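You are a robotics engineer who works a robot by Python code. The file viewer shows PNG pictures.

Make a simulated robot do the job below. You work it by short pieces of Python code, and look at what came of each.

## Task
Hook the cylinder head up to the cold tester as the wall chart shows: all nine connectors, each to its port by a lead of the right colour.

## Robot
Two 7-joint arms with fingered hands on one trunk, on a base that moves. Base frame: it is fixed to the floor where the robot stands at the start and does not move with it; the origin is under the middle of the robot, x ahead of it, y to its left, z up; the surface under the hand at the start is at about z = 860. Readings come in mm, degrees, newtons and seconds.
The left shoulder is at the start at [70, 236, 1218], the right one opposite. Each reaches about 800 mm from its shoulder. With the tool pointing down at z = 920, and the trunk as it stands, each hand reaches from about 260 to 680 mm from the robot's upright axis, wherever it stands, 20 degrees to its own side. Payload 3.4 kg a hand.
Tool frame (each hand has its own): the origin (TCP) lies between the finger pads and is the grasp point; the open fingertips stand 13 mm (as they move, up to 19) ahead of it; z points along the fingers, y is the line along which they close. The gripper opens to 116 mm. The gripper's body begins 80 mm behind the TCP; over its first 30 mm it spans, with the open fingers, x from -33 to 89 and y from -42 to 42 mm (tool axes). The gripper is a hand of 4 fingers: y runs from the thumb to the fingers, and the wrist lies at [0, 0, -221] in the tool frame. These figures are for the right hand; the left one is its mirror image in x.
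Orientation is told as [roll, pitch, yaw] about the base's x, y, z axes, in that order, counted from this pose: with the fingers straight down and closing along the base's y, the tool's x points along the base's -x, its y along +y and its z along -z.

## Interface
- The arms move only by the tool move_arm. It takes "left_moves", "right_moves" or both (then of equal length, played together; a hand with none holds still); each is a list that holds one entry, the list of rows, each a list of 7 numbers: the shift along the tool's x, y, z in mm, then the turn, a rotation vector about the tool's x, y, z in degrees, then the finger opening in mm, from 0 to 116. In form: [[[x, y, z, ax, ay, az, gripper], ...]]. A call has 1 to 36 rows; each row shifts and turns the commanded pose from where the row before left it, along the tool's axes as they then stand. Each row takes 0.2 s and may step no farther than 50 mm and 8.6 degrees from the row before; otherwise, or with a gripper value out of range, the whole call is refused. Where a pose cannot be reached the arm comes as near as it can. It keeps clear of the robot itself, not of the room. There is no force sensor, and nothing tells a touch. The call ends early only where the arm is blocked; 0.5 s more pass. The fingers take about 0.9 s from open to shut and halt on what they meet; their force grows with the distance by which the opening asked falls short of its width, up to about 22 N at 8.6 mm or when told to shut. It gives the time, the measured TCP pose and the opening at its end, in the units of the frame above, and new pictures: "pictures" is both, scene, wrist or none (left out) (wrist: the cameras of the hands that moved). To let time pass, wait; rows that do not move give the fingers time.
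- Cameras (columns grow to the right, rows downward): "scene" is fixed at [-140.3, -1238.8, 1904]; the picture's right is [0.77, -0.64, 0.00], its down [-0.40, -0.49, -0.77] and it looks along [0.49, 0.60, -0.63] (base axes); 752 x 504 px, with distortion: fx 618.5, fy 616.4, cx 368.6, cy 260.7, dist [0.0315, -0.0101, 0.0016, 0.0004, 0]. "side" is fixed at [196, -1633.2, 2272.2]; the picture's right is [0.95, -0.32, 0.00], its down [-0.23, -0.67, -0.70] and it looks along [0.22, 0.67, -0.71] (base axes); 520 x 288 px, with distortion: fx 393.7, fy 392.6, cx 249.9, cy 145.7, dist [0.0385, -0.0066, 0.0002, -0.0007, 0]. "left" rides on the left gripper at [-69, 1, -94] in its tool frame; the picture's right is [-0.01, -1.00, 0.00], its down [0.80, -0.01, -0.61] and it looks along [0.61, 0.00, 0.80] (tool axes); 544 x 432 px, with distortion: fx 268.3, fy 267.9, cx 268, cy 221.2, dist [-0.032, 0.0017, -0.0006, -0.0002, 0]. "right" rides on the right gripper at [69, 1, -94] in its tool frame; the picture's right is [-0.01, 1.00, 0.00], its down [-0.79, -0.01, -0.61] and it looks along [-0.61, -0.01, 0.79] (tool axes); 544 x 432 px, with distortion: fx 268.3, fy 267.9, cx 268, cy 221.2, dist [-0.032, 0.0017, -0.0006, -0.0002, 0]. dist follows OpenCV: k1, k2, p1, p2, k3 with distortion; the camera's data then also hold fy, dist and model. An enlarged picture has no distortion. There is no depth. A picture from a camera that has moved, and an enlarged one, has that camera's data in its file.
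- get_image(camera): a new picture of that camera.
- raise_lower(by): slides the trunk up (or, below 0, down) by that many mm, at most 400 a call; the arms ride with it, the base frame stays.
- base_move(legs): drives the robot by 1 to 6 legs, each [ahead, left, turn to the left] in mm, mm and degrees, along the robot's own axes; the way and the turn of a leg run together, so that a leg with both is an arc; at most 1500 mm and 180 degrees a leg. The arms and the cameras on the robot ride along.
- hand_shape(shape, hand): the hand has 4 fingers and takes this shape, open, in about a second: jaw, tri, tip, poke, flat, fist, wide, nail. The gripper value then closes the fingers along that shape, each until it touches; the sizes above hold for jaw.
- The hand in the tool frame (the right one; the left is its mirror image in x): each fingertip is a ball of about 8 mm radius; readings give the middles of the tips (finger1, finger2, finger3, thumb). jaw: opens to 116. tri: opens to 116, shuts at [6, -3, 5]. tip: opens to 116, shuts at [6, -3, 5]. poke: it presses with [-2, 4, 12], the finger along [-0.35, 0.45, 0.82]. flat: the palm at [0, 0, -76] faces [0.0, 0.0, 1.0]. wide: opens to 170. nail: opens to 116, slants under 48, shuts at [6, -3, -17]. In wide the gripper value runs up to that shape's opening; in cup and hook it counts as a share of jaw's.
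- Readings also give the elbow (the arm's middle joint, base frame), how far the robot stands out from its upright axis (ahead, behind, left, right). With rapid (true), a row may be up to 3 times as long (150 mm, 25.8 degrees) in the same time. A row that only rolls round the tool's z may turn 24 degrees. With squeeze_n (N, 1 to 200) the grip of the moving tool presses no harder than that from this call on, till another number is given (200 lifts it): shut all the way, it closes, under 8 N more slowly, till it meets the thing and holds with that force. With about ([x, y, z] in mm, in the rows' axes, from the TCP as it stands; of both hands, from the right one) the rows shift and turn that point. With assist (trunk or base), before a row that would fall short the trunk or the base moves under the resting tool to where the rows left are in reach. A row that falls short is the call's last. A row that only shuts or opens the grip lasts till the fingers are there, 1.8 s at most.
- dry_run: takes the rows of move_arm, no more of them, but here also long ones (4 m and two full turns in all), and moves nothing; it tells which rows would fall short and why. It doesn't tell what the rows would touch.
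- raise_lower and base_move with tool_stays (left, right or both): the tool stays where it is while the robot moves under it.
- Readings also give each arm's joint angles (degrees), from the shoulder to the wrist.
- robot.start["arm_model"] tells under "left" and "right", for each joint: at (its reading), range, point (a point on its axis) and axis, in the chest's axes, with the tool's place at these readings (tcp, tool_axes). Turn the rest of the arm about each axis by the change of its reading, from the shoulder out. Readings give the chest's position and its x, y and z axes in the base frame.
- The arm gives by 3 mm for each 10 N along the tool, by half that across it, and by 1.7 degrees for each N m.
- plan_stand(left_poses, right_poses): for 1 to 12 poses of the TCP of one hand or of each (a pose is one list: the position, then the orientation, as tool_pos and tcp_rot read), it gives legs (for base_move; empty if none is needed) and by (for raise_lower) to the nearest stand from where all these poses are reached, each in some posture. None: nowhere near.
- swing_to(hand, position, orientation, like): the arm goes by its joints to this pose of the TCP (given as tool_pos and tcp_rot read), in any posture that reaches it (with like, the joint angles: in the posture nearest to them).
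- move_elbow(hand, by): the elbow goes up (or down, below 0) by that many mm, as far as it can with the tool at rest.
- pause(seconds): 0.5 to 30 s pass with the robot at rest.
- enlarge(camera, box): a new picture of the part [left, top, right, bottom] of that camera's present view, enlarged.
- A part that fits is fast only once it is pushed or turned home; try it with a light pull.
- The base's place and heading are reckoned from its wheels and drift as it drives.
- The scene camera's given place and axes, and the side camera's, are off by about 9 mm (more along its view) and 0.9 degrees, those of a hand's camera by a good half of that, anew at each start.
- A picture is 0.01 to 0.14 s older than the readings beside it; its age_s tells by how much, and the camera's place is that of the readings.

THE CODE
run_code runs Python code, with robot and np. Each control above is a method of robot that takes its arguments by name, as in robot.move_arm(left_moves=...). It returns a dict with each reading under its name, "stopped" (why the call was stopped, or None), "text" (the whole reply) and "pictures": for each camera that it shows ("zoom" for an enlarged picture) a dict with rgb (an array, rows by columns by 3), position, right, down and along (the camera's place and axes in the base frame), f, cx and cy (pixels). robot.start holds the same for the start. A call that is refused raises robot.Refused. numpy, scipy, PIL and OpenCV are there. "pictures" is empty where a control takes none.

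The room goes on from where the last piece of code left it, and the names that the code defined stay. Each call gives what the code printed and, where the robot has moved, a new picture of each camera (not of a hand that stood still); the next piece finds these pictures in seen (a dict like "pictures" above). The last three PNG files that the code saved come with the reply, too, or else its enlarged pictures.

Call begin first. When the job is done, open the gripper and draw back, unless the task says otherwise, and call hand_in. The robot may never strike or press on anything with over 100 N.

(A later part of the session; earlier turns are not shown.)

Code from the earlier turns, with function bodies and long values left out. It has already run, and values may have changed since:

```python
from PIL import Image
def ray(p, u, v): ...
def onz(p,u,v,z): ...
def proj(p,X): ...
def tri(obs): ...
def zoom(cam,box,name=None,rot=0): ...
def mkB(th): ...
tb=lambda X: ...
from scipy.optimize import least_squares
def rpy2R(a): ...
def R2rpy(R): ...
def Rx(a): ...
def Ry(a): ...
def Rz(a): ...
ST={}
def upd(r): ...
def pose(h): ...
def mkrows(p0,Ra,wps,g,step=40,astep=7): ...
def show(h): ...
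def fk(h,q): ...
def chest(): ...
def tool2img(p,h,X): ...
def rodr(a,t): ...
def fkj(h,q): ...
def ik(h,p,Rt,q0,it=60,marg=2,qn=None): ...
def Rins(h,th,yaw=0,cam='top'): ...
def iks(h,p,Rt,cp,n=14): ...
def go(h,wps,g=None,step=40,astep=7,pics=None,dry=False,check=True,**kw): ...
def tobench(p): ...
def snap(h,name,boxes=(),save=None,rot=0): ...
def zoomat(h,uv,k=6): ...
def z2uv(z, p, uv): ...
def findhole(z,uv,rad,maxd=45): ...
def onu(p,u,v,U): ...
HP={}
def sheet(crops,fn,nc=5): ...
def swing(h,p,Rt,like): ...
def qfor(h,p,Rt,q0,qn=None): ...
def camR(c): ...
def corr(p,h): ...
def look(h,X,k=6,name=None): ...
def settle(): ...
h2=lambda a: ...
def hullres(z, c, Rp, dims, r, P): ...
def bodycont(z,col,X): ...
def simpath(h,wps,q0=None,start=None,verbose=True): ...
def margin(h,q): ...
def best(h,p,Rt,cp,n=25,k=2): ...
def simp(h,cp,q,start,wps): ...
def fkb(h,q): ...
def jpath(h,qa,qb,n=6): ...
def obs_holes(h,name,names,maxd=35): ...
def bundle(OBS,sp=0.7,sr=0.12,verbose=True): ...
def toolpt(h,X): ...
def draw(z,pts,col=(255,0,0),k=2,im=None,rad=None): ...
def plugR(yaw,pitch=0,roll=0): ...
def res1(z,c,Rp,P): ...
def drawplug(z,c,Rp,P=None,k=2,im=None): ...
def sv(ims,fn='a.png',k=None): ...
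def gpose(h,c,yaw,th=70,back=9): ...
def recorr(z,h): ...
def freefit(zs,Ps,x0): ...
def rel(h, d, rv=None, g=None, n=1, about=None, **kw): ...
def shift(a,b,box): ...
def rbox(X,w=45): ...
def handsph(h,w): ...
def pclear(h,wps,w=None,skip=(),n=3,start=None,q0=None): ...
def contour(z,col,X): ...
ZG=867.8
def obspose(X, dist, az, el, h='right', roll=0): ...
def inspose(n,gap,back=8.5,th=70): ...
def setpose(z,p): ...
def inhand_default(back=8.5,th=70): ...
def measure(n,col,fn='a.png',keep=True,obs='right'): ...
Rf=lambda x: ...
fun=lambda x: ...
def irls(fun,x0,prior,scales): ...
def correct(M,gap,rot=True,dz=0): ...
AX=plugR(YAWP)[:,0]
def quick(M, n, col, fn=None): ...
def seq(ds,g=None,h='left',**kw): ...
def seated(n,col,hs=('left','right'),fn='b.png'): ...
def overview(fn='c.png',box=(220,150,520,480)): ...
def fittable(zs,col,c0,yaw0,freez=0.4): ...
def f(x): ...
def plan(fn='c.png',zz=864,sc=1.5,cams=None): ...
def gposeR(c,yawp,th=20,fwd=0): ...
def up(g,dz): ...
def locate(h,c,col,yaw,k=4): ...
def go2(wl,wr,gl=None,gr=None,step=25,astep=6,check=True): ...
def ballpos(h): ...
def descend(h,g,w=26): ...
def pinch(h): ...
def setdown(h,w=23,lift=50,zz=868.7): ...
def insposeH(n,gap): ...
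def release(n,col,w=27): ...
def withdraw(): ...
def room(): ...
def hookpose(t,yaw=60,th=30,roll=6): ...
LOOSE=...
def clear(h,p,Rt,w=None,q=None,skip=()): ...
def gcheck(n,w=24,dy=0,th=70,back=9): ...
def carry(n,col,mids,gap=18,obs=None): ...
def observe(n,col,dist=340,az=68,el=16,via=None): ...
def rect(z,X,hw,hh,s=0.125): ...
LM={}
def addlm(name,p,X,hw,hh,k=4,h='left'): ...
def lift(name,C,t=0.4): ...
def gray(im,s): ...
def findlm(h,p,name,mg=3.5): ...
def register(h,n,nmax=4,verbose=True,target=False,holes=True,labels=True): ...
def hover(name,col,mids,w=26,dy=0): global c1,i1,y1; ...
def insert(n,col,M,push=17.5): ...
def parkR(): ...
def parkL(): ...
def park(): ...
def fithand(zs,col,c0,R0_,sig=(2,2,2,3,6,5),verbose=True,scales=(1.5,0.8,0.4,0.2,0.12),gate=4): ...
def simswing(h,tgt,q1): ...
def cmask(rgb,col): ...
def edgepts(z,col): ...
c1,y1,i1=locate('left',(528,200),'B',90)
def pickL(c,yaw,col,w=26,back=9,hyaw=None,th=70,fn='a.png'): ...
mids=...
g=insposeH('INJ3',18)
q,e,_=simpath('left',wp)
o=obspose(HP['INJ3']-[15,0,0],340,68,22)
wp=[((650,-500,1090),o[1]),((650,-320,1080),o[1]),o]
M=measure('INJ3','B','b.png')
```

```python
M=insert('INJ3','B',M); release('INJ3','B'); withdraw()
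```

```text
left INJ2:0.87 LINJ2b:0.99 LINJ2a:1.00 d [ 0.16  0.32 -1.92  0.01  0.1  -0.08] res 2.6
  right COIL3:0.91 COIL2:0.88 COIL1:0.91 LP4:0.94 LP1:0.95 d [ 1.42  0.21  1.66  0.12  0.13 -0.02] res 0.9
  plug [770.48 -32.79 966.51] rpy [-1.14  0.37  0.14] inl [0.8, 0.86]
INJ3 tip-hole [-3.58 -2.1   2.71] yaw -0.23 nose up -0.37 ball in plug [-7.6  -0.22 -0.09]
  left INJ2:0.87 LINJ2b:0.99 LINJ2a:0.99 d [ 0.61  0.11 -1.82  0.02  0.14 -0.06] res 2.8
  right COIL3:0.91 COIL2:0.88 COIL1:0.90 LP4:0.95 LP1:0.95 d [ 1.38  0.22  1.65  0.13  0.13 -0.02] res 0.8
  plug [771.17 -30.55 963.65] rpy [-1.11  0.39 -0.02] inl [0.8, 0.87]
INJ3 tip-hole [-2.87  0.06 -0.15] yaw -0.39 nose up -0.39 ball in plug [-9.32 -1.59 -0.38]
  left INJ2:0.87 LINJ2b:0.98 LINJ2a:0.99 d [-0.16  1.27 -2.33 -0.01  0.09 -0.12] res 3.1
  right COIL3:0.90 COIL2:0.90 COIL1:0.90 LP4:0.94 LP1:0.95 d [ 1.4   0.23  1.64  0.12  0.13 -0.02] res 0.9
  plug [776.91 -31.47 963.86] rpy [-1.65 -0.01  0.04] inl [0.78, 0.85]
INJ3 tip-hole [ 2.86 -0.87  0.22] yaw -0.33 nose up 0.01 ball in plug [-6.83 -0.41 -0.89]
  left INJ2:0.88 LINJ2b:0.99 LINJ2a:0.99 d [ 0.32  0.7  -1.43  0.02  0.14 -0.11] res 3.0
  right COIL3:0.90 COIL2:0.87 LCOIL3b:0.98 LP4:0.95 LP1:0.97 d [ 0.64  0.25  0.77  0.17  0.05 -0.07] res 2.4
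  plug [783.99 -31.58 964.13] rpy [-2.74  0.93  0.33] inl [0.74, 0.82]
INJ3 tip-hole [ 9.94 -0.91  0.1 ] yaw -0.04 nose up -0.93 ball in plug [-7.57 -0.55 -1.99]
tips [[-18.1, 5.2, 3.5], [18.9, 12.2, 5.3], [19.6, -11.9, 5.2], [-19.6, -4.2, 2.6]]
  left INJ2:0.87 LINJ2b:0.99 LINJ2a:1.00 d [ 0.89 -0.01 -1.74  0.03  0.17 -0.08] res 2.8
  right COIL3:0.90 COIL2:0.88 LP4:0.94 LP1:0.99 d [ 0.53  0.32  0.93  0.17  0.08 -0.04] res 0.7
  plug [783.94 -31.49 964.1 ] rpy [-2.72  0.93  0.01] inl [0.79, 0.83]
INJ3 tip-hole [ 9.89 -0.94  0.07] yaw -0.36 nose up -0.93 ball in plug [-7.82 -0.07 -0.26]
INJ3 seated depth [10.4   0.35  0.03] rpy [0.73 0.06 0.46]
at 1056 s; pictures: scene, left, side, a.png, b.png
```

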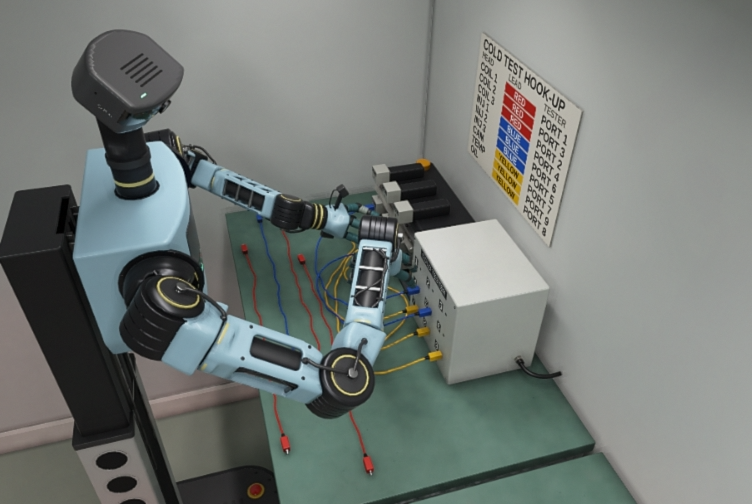

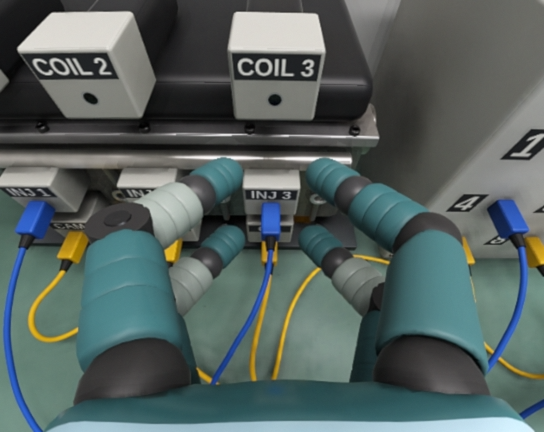

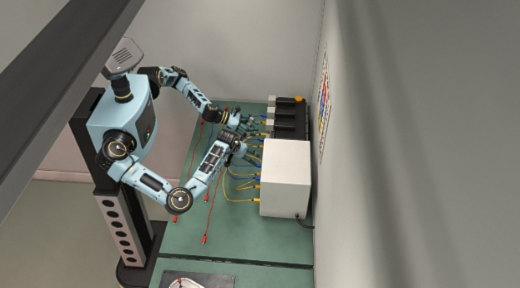

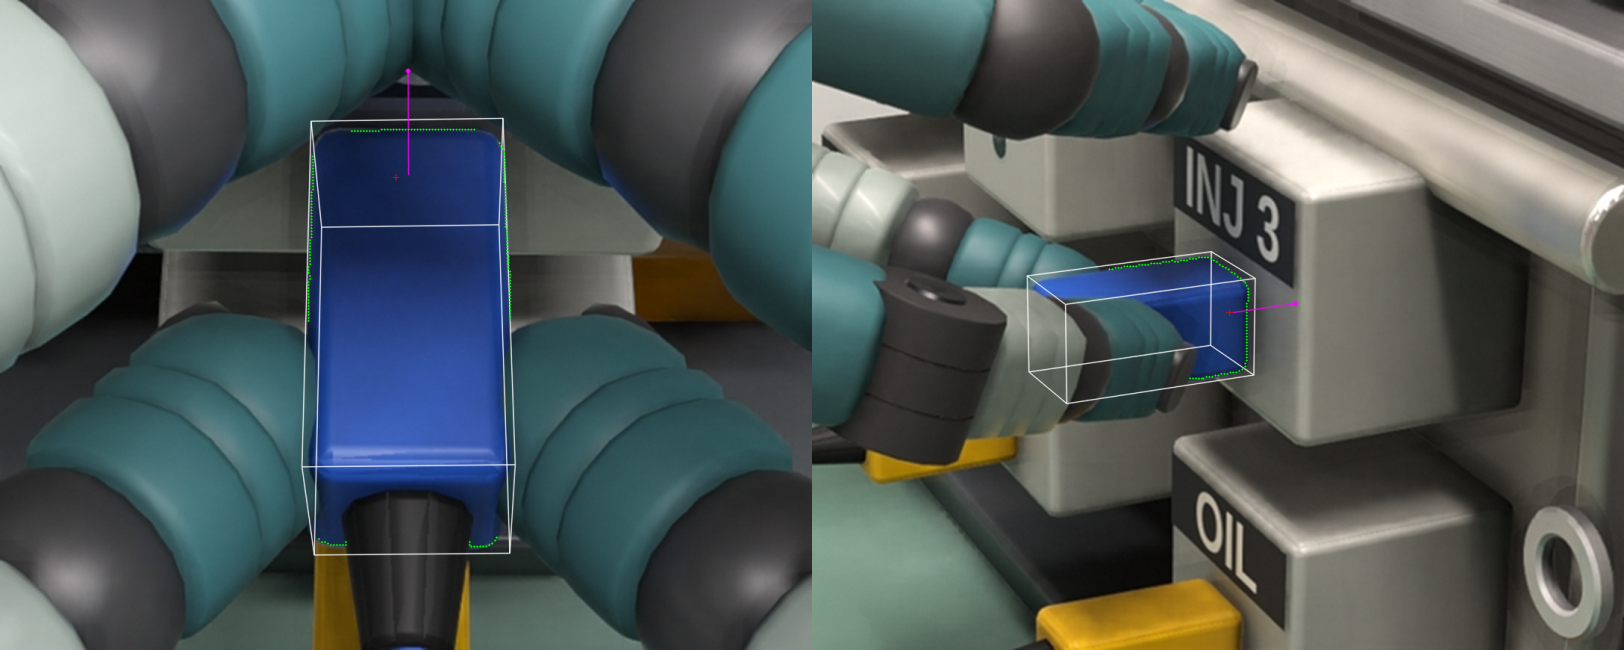

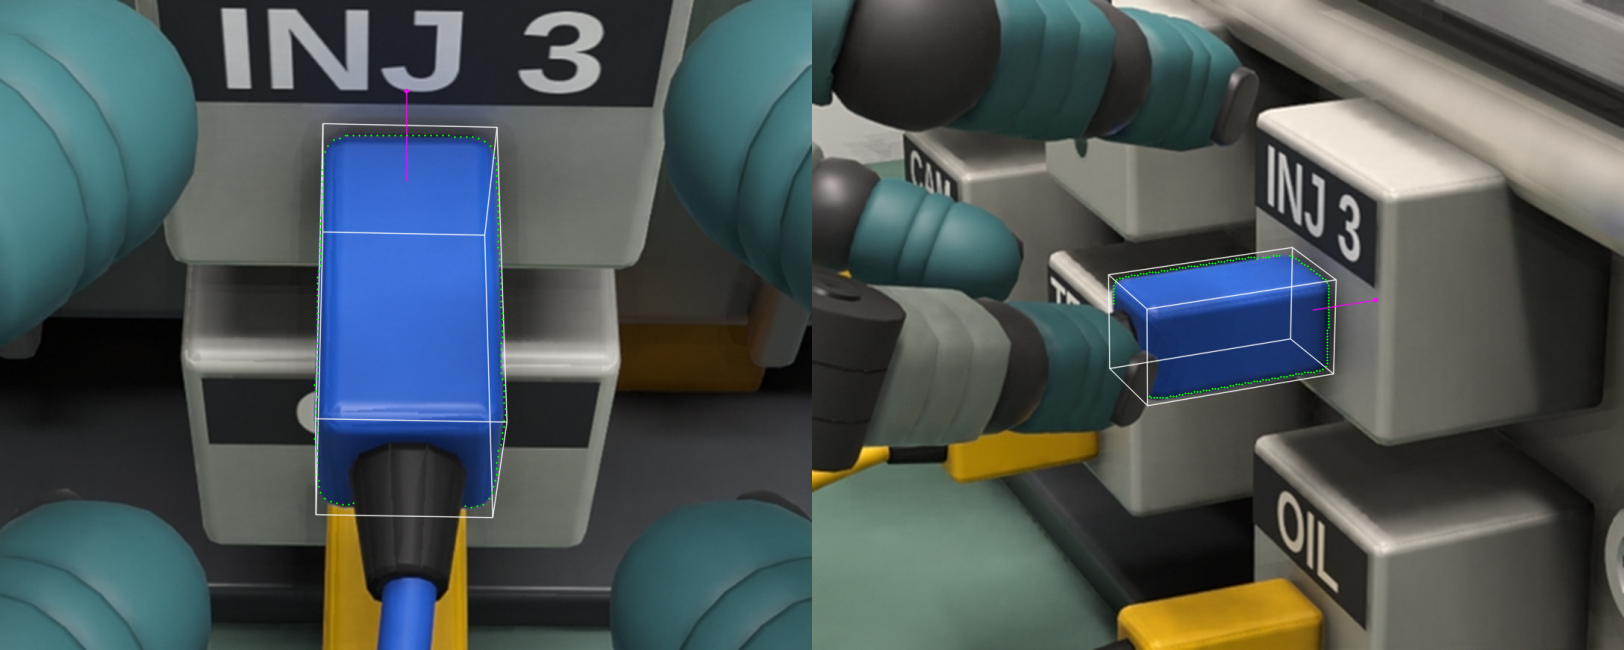

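```python
parkR()
def plateoff(p,names,Cref):
    out={}
    for k in names:
        f=findlm('left',p,k)
        if f is None: continue
        X=LM[k][0];C=np.array(Cref,float);dv=(C-X)/((X-C)@AX)
        def e(t):
            Xc=(X+dv*t[0]-p['position'])@camR(p);return (Xc[:2]/Xc[2]-f[0])*1600
        s=least_squares(e,[0.]);out[k]=s.x[0];print(k,'extra',round(s.x[0],2),'res before',np.round(e([0]),1),'after',np.round(s.fun,1))
    return out
p,ob=register('left','COIL3',labels=False,target=True,nmax=5)
o1=plateoff(p,[k for k in LM if 'COIL' in k or 'INJ' in k],(657,60,1172))
o2=plateoff(p,['LP1','LP4'],(657,-260,1150))
```

```text
right clear [('tester', 20.9), ('plugP5', 43.9), ('plugP4', 64.0)] ikerr 0.3 q [  35.  116.  -57.   89.  122.  -68. -156.]
  left COIL3:0.88 COIL2:0.87 d [-0.39  0.17  0.22 -0.01 -0.   -0.04] res 0.0
LCOIL2a extra -0.39 res before [-4.5 -1.6] after [ 0.1 -0.7]
LCOIL2b extra -0.42 res before [-4.6 -1.5] after [ 0.1 -0.6]
LCOIL3a extra -0.36 res before [-3.1 -1.3] after [ 0.1 -0.5]
LCOIL3b extra -0.39 res before [-3.2 -1.1] after [ 0.1 -0.2]
LINJ1b extra -0.3 res before [-2.2 -0.2] after [ 0.  -0.1]
LINJ3a extra -0.34 res before [-1.8  0.3] after [-0.   0.4]
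LINJ3b extra -0.37 res before [-1.9  0.5] after [-0.   0.6]
LP4 extra -0.43 res before [5.6 1.5] after [-0.1  1.1]
at 1061 s; pictures: scene, right, side, 2142_zoom.png, 2143_zoom.png, 2144_zoom.png
```

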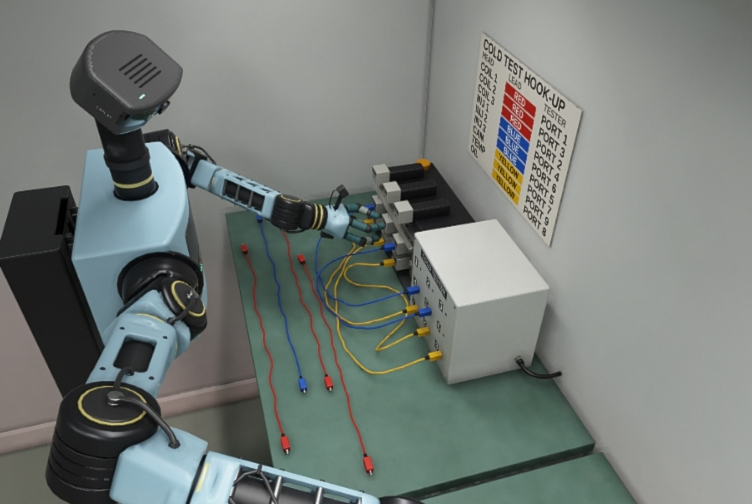

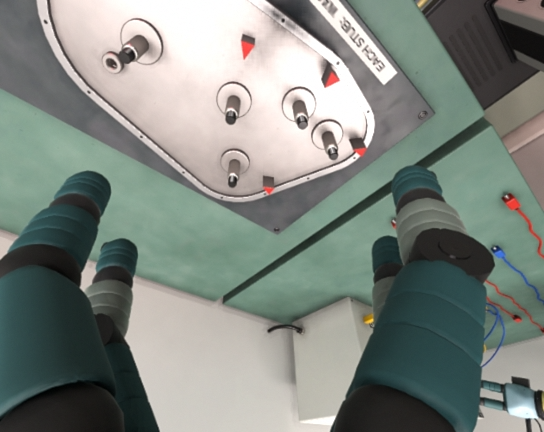

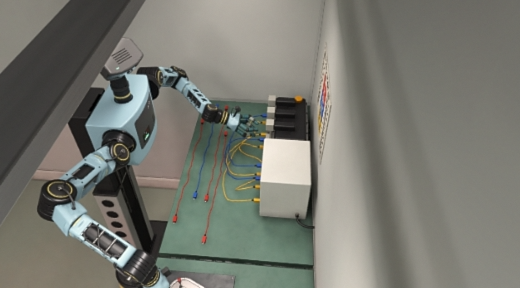

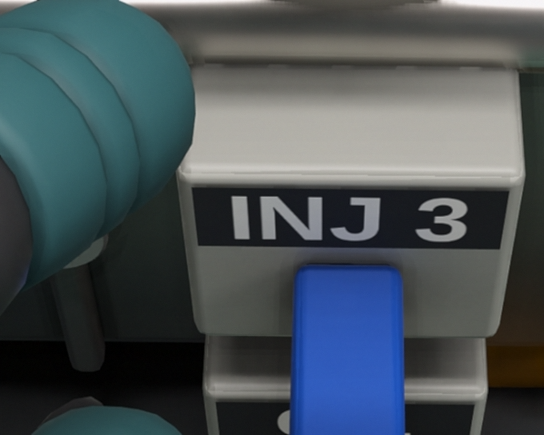

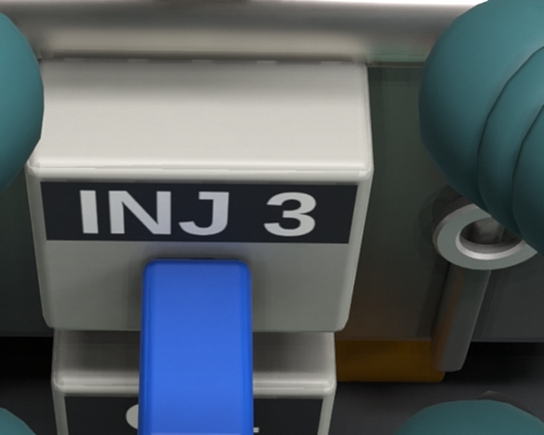

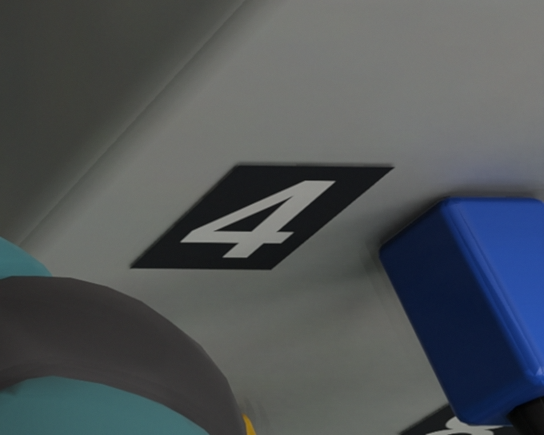

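```python
for k in list(LM): lift(k,(657,60,1172) if('COIL' in k or 'INJ' in k) else (657,-225,1147) if k=='LP4' else (657,-285,1152),-0.38)
u,v,yw=LOOSE['B3L'];gcheck('B3L',26)
mids=[((705,0,1050),Rins('left',72,5)),((640,130,1040),Rins('left',72,40)),((540,260,990),Rins('left',70,75))]
wp=mids+[up(gpose('left',(u,v,ZG),yw),42),gpose('left',(u,v,ZG),yw)]
simpath('left',wp);pclear('left',wp,w=26,skip=['table','B3L']);go('left',wp,dry=True);Image.new('RGB',(8,8)).save('a.png')
```

```text
B3L [('R3L', 8.7), ('R1L', 27.0), ('wallL', 39.2)]
   [ 705.    0. 1050.] [ -7.  68. -31. 135. 154.  57.  -2.] err 0.0 elbow [ 300.  207. 1181.]
   [ 640.  130. 1040.] [-18.  70. -23. 136. 153.  88.  12.] err 0.0 elbow [ 281.  212. 1191.]
   [540. 260. 990.] [-35.  62.  -5. 125. 161. 101.  23.] err 0.0 elbow [ 239.  200. 1176.]
   [498. 315. 929.] [-29.  55.  -7. 107. 161.  99.  29.] err 0.0 elbow [ 236.  180. 1143.]
   [498. 315. 887.] [-23.  50. -14.  98. 157.  95.  31.] err 0.0 elbow [ 244.  164. 1121.]
left clear [('R3L', 8.7), ('R1L', 27.0), ('wallL', 39.2)] ikerr 0.0 q [-22.  52. -16.  98. 159.  96.  33.]
every row is in reach
at 1061 s; pictures: scene, side, a.png
```

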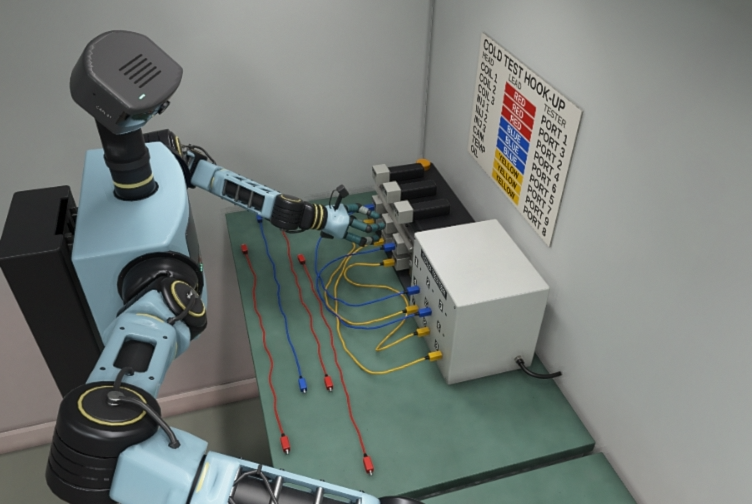

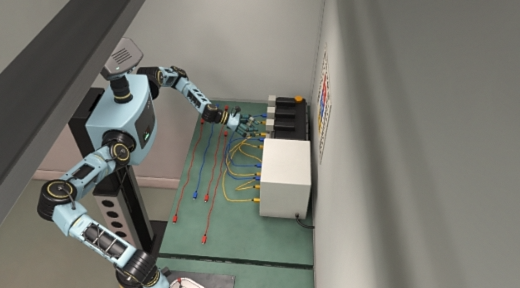

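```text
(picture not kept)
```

```python
hover('B3L','B',mids,w=25)
```

```text
B3L [('R3L', 9.0), ('R1L', 27.0), ('wallL', 39.2)]
left clear [('B3L', 31.4), ('R3L', 38.2), ('wallL', 39.2)] ikerr 0.0 q [-28.  57. -10. 107. 163. 100.  31.]
plug on table [500.93 320.69 865.8   90.11] inliers [0.97]
left pos [501.42 315.24 926.5 ] rpy [ -0.1  -70.1   90.04] w 24.1 q [-28.8, 34.3, 5.9, 106.5, 143.9, 90.0, 12.8] elbow [ 208.5   116.61 1089.3 ]
at 1065 s; pictures: scene, left, side, a.png
```

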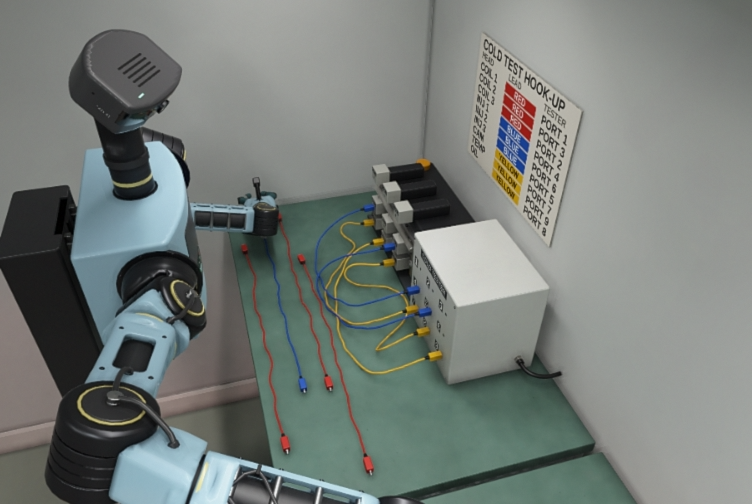

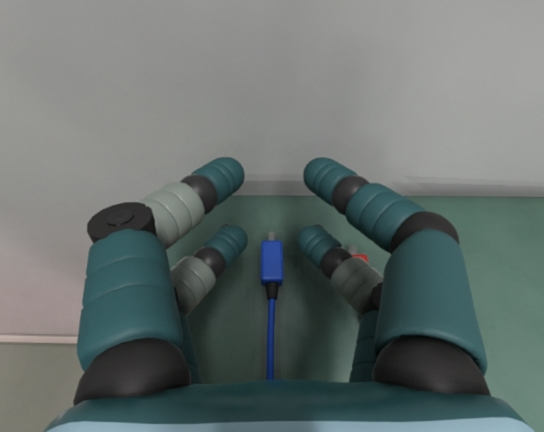

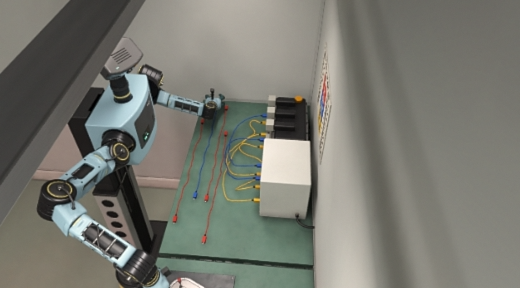

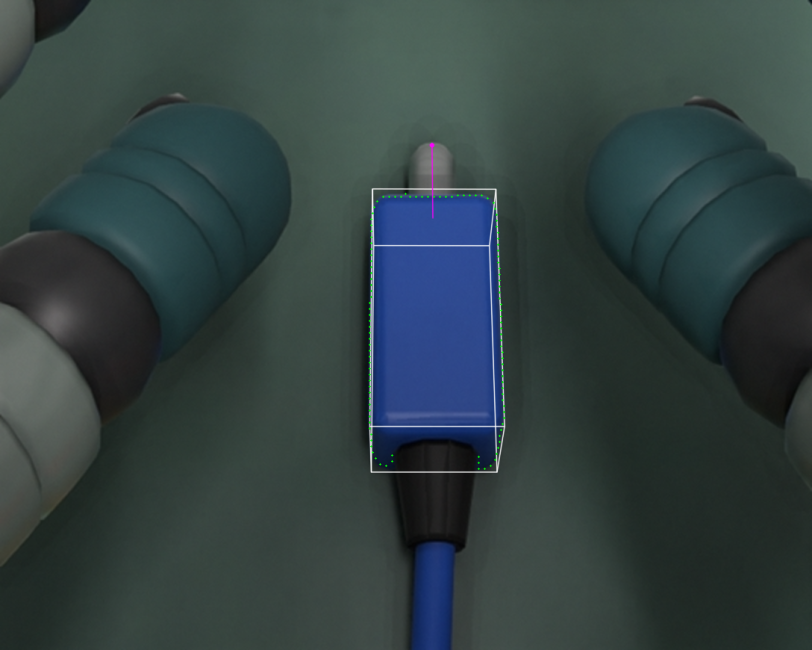

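```python
del LOOSE['B3L']
b=pickL(c1,y1,'B',w=25,back=9.5)
t=ST['left_fingertips'];assert -10.6<b[0]<-6.5 and abs(t[1][1]+t[2][1])<4
mids=[gpose('left',(505,288,950),88),gpose('left',(560,232,1050),72),gpose('left',(660,165,1060),45),gpose('left',(718,90,1020),15)]
g=insposeH('INJ2',18);wp=mids+[(g[0]+[-25,0,8],g[1]),g,insposeH('INJ2',-10)]
q,e,_=simpath('left',wp);pclear('left',wp,w=10,skip=['table'],n=5)
```

```text
plug on table [500.54 320.62 865.8   90.11] inliers [0.97]
ball [501.1  309.77 868.67]
tips [[-19.6, 6.4, 2.7], [18.8, 12.3, 4.7], [18.7, -12.8, 5.3], [-19.3, -4.2, 3.2]]
  plug [498.94 317.43 892.59] rpy [ 0.77  0.03 90.5 ] inl [0.83]
ball in plug [-8.73 -1.21  1.8 ]
   [505. 282. 969.] [-31.  35.   6. 118. 143.  97.   7.] err 0.0 elbow [ 199.  117. 1091.]
   [ 558.  226. 1069.] [-30.  41.   7. 138. 148. 101.  -8.] err 0.0 elbow [ 214.  142. 1107.]
   [ 656.  161. 1079.] [-23.  49.  -0. 137. 156.  83. -14.] err 0.0 elbow [ 246.  165. 1120.]
   [ 712.   88. 1039.] [-26.  57.  -4. 130. 160.  51. -13.] err 0.0 elbow [ 250.  188. 1150.]
   [725.  59. 993.] [-25.  58.  -8. 120. 155.  30. -11.] err 0.0 elbow [ 253.  189. 1151.]
   [750.  59. 985.] [-16.  56. -15. 115. 157.  29. -13.] err 0.0 elbow [ 274.  184. 1139.]
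   [778.  59. 985.] [ -6.  56. -20. 110. 161.  28. -16.] err 0.0 elbow [ 298.  179. 1133.]
left clear [('INJ2', 7.1), ('rail', 16.4), ('TEMP', 27.1), ('plugINJ3', 35.0), ('body', 36.4)] ikerr 0.3 q [ -7.  55. -20. 110. 162.  28. -17.]
at 1072 s; pictures: scene, left, side, a.png
```

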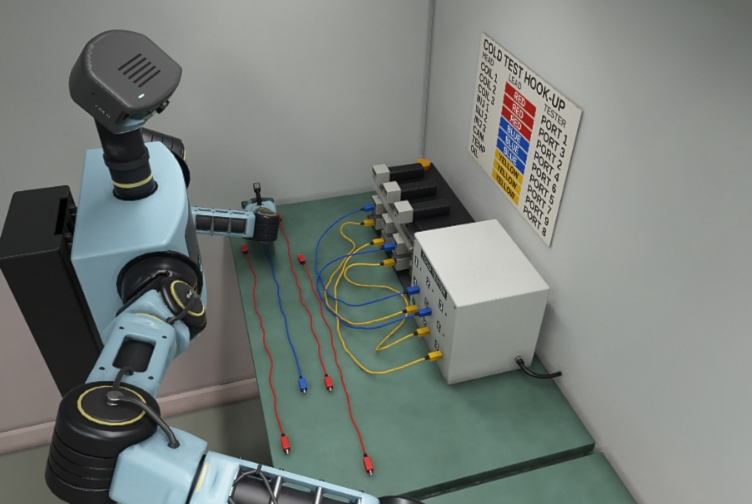

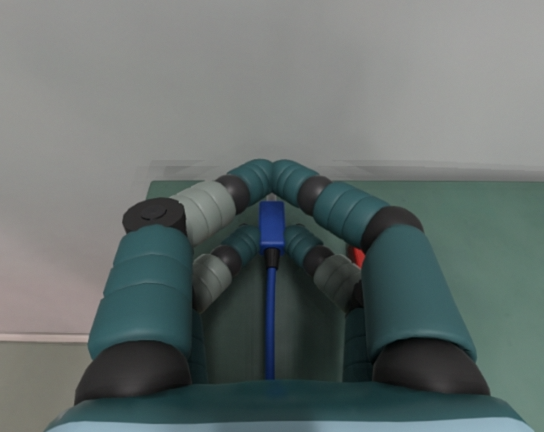

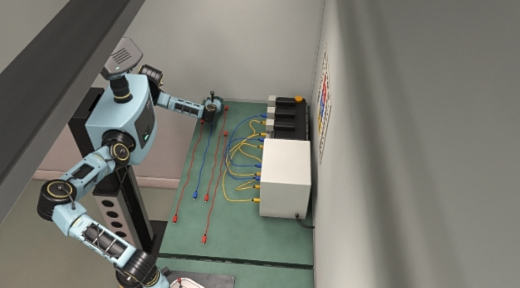

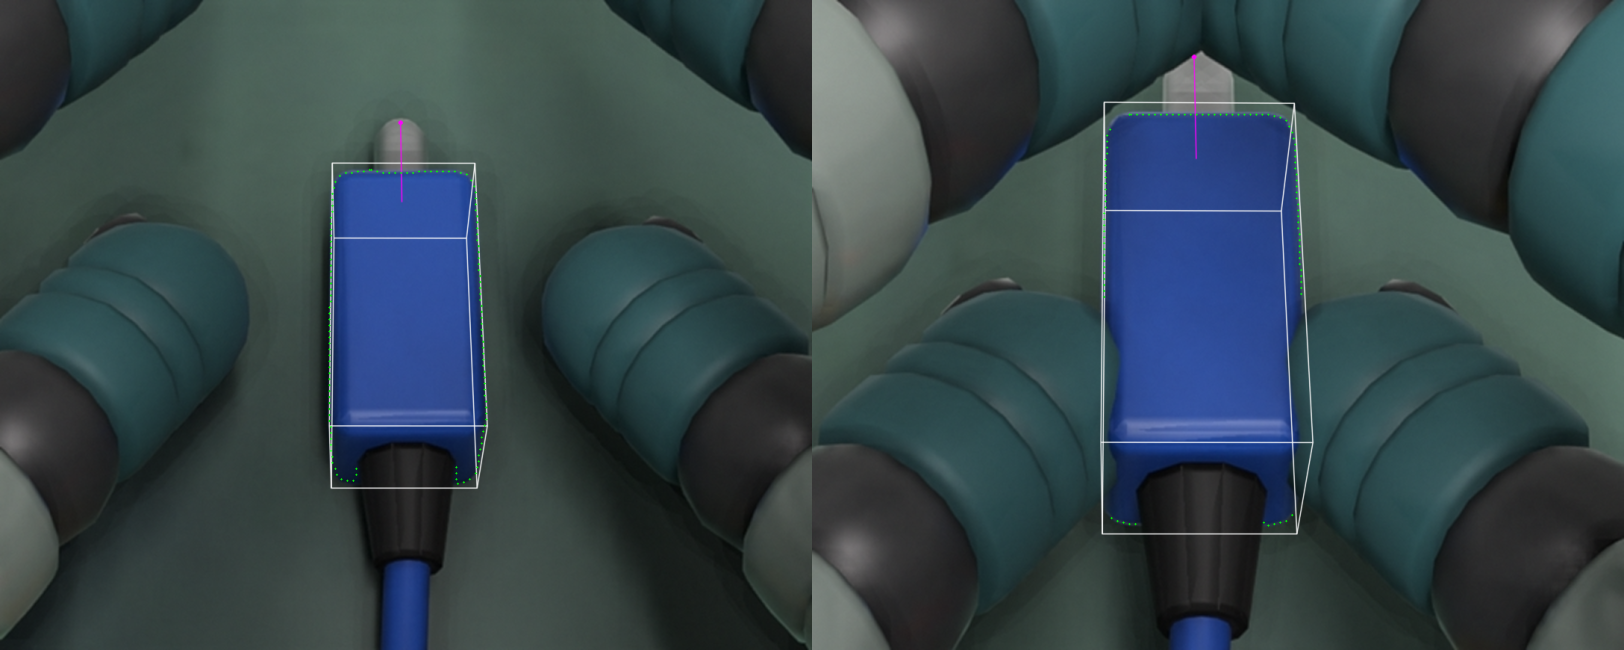

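```python
carry('INJ2','B',mids)
o=obspose(HP['INJ2']-[15,0,0],350,68,22);print(o[0])
wp=[((650,-500,1090),o[1]),((650,-320,1080),o[1]),o]
assert pclear('right',wp,n=5)>8
go('right',wp);M=measure('INJ2','B','b.png')
```

```text
left clear [('INJ2', 31.4), ('R3L', 37.3), ('plugTEMP', 37.3)] ikerr 0.3 q [-16.  56. -14. 115. 158.  29. -14.]
left pos [750.82  61.14 983.  ] rpy [  0.2  -70.    -0.36] w 2.1 q [-16.2, 56.5, -13.9, 114.4, 157.0, 28.2, -12.8] elbow [ 275.66  181.98 1140.2 ]
[ 703.   -135.95 1047.7 ]
right clear [('tester', 25.7), ('plugP4', 50.5), ('body', 56.5), ('rail', 63.8), ('plugP5', 66.6)] ikerr 0.3 q [ 60.   5. -66.  86.  56. -75. -88.]
  left LINJ2b:0.99 LINJ2a:0.99 LINJ3a:0.99 LINJ1b:0.99 LINJ1a:0.99 d [-0.23 -0.27 -0.17  0.02 -0.01 -0.06] res 0.2
  right COIL2:0.92 COIL1:0.91 LP4:0.98 d [ 2.19 -0.06  0.68 -0.04  0.15  0.01] res 0.1
  plug [757.26  63.84 962.53] rpy [-1.14 -1.46  0.83] inl [0.79, 0.87]
INJ2 tip-hole [-16.23   3.94  -0.44] yaw 0.46 nose up 1.46 ball in plug [-7.82 -1.99  0.71]
at 1083 s; pictures: scene, right, left, side, b.png
```

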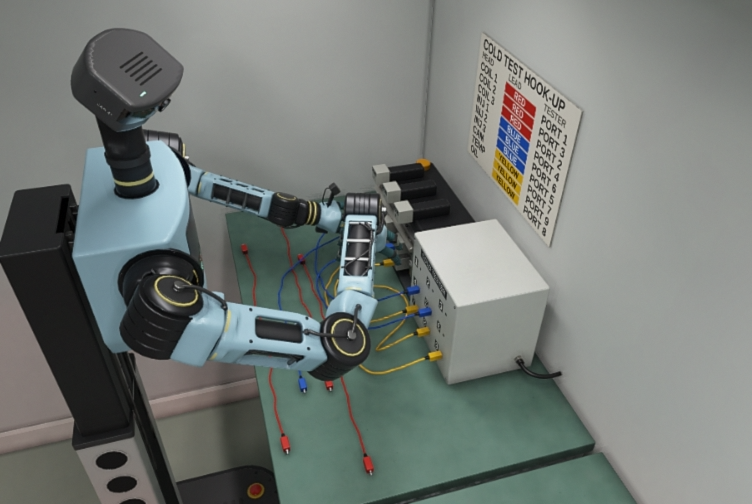

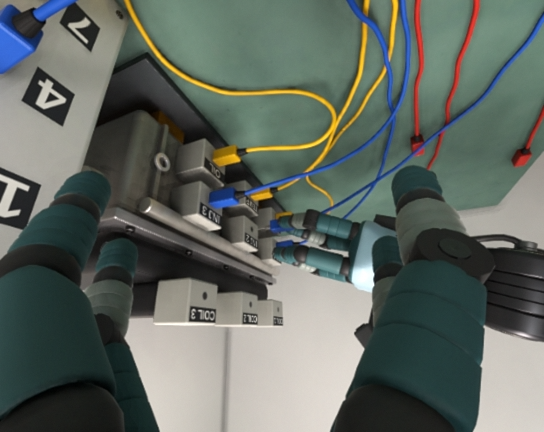

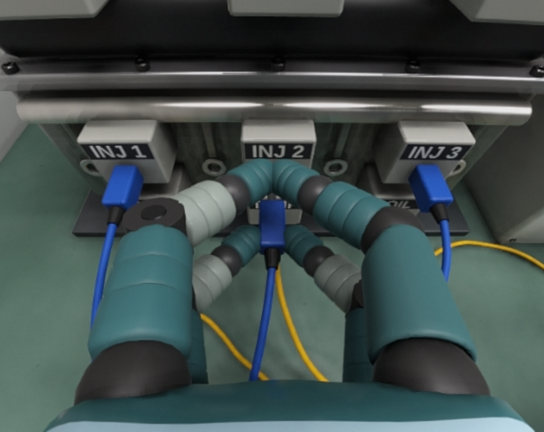

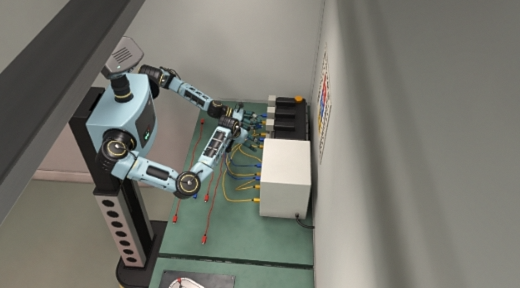

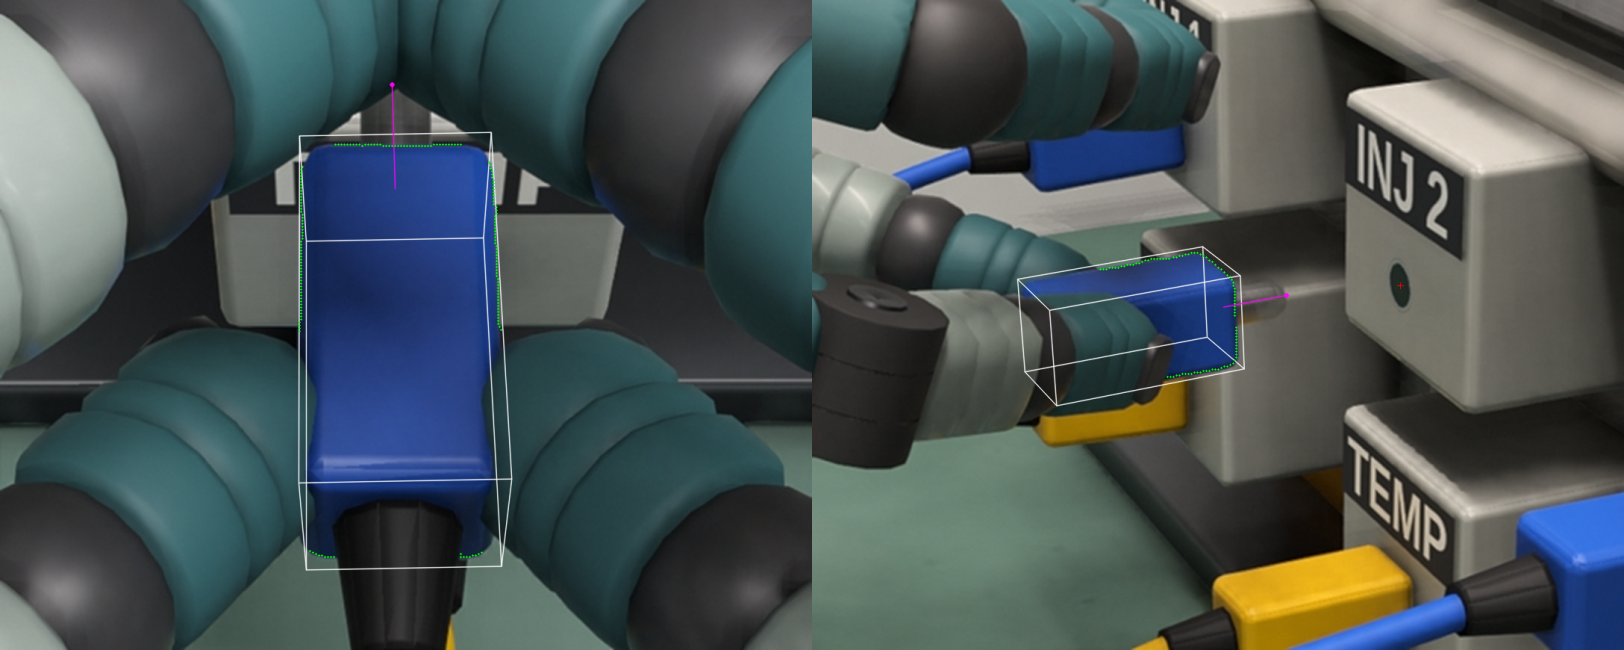

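```python
M=insert('INJ2','B',M); release('INJ2','B'); withdraw()
```

```text
left LINJ3a:0.99 LINJ1b:0.98 LINJ1a:0.98 LINJ3b:0.98 d [-0.2   0.51 -1.12 -0.02 -0.02 -0.04] res 0.3
  right COIL2:0.92 COIL1:0.88 COIL3:0.92 LP4:0.98 d [ 2.75  0.02  0.44 -0.    0.04 -0.02] res 0.9
  plug [770.41  58.91 964.7 ] rpy [-0.6 -0.2 -0.3] inl [0.81, 0.88]
INJ2 tip-hole [-3.11 -1.53  1.21] yaw -0.67 nose up 0.2 ball in plug [-8.07  0.1   2.18]
  left LINJ3a:0.99 LINJ1b:0.99 LINJ1a:0.98 LINJ3b:0.99 d [-0.13  0.43  0.33 -0.02 -0.03 -0.06] res 0.4
  right COIL2:0.91 COIL1:0.88 COIL3:0.92 LP4:0.98 d [ 2.81  0.06  0.46 -0.    0.04 -0.02] res 0.9
  plug [770.28  60.05 963.64] rpy [-1.    0.03  0.24] inl [0.79, 0.89]
INJ2 tip-hole [-3.23 -0.17  0.05] yaw -0.13 nose up -0.03 ball in plug [-8.35 -0.57  1.  ]
  left LINJ3a:0.99 LINJ1b:0.99 LINJ1a:0.99 LINJ3b:0.99 d [-0.73  0.08 -1.07  0.   -0.06  0.05] res 0.3
  right COIL2:0.90 COIL1:0.89 COIL3:0.92 LP4:0.99 d [ 2.78  0.07  0.39  0.01  0.03 -0.02] res 1.0
  plug [776.28  60.52 963.82] rpy [-0.31  0.18 -0.47] inl [0.78, 0.86]
INJ2 tip-hole [ 2.78 -0.03  0.16] yaw -0.84 nose up -0.18 ball in plug [-7.46 -1.6   0.5 ]
  left LINJ3a:0.99 LINJ1b:0.99 LINJ1a:0.99 LINJ3b:0.99 d [-0.65  0.34  0.4  -0.02 -0.05 -0.05] res 0.2
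  right COIL2:0.90 COIL1:0.91 COIL3:0.90 LP4:0.99 d [ 2.76  0.06  0.44 -0.    0.03 -0.02] res 0.9
  plug [783.65  60.2  963.77] rpy [-1.35  0.81  0.48] inl [0.8, 0.83]
INJ2 tip-hole [10.14 -0.01 -0.15] yaw 0.11 nose up -0.81 ball in plug [-7.83 -1.92  1.13]
tips [[-19.2, 5.5, 2.7], [18.8, 12.3, 4.7], [18.4, -11.0, 5.6], [-19.3, -4.2, 3.2]]
  left LINJ3a:0.99 LINJ1b:0.99 LINJ1a:0.99 LINJ3b:0.99 d [ 0.86 -0.09  0.63  0.    0.06 -0.07] res 0.2
  right COIL2:0.91 COIL1:0.91 COIL3:0.91 LP4:0.98 d [ 2.8   0.14  0.45  0.01  0.03 -0.02] res 0.9
  plug [783.67  60.15 963.74] rpy [-1.57  0.83  0.54] inl [0.8, 0.84]
INJ2 tip-hole [10.16 -0.03 -0.19] yaw 0.17 nose up -0.83 ball in plug [-7.75 -0.69  0.68]
INJ2 seated depth [10.09  0.07  0.25] rpy [ 0.62 -0.04  0.34]
at 1094 s; pictures: scene, left, side, a.png, b.png
```

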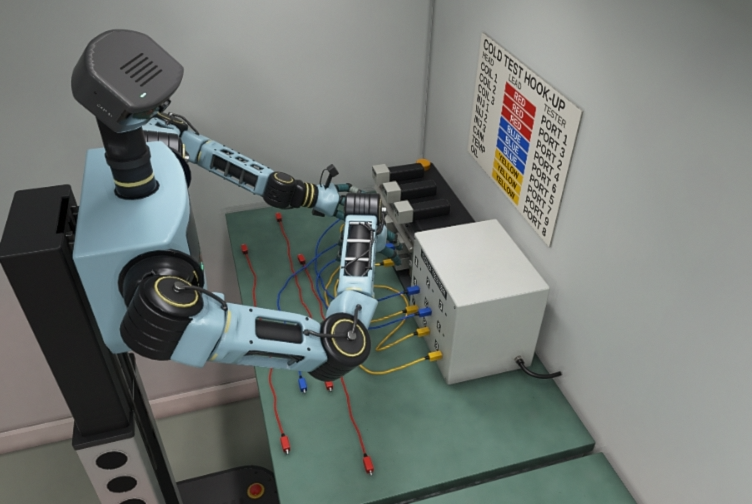

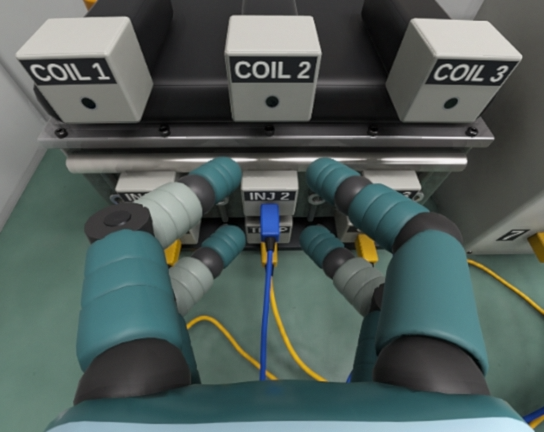

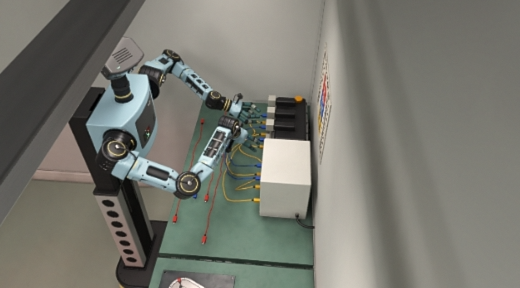

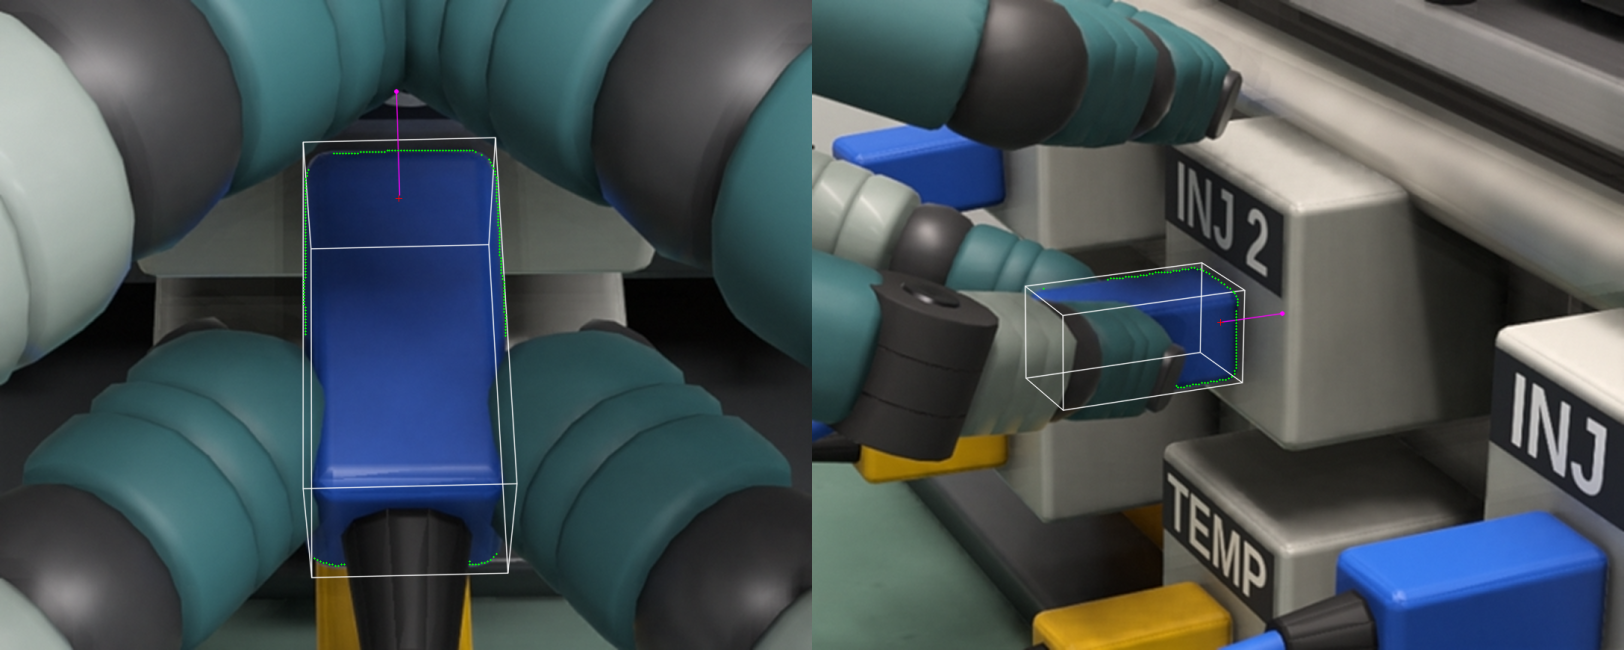

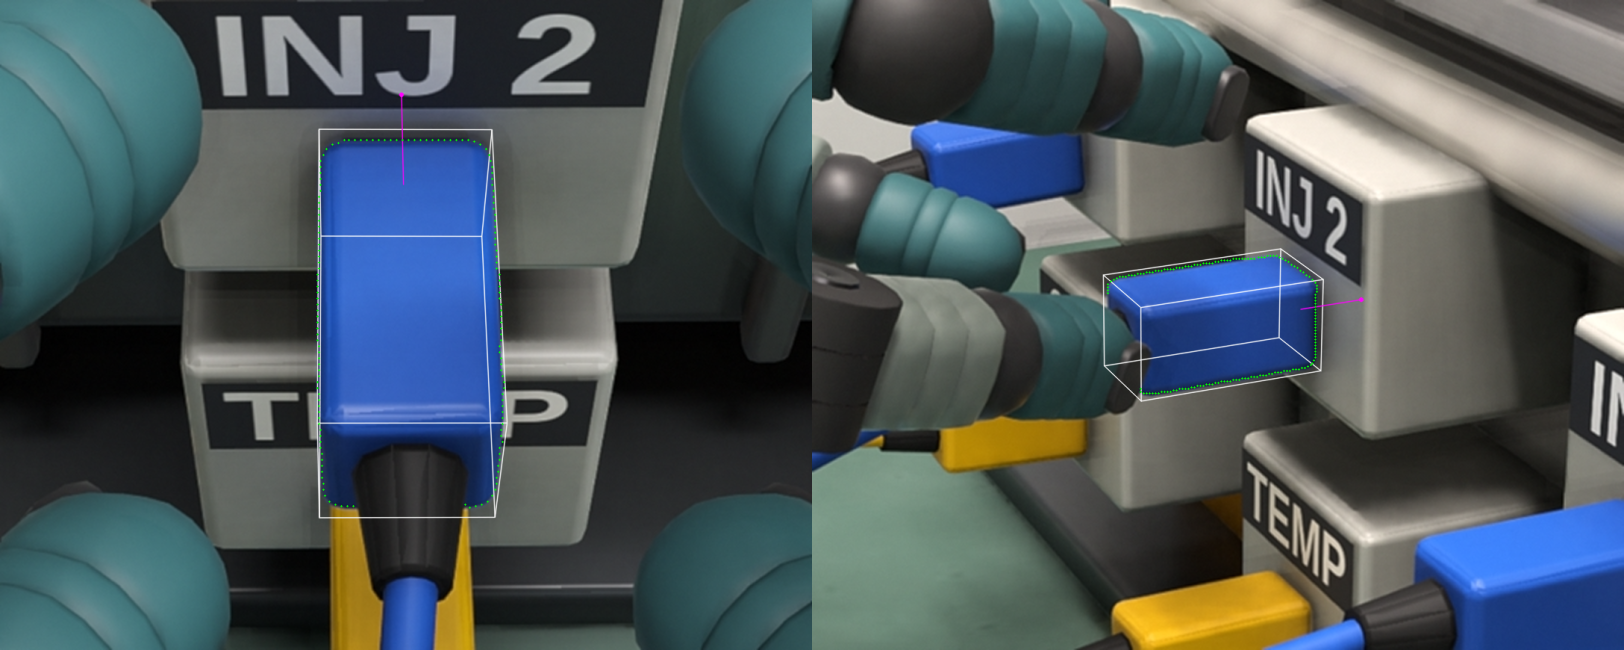

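```python
parkR();show('left')
u,v,yw=LOOSE['B3R'];gcheck('B3R',25)
mids=[((715,-20,1035),Rins('left',70,-3)),((680,-160,1040),Rins('left',70,-30)),((560,-280,990),Rins('left',70,-72))]
wp=mids+[up(gpose('left',(u,v,ZG),yw),42),gpose('left',(u,v,ZG),yw)]
simpath('left',wp);pclear('left',wp,w=26,skip=['table','B3R']);go('left',wp,dry=True);overview()
```

```text
right clear [('tester', 25.1), ('plugP4', 46.4), ('plugP5', 56.6)] ikerr 0.3 q [  34.  116.  -56.   89.  123.  -68. -157.]
left pos [ 744.58   57.2  1035.8 ] rpy [ -0.1  -68.6   -0.76] w 27.6 q [-14.8, 74.6, -15.9, 124.0, 163.8, 36.1, -2.2] elbow [ 297.83  221.99 1212.  ]
B3R [('R3R', 17.4), ('R1R', 112.7), ('R2L', 168.0)]
   [ 715.  -20. 1035.] [ -9.  65. -27. 132. 158.  46.  -9.] err 0.1 elbow [ 296.  203. 1168.]
   [ 680. -160. 1040.] [ 18.  66. -57. 134. 162.  34. -17.] err 0.1 elbow [ 345.  200. 1175.]
   [ 560. -280.  990.] [ 45.  60. -94. 126. 162.   3. -26.] err 0.1 elbow [ 402.  184. 1182.]
   [ 501. -317.  929.] [  46.   49. -102.  113.  157.  -12.  -30.] err 0.1 elbow [ 432.  148. 1154.]
   [ 501. -317.  887.] [ 38.  45. -97. 104. 158. -16. -35.] err 0.1 elbow [ 419.  134. 1128.]
left clear [('R3R', 17.1), ('COIL2', 38.7), ('plugINJ2', 39.7)] ikerr 0.3 q [ 39.  45. -98. 104. 159. -16. -37.]
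every row is in reach
at 1100 s; pictures: scene, right, side, c.png
```

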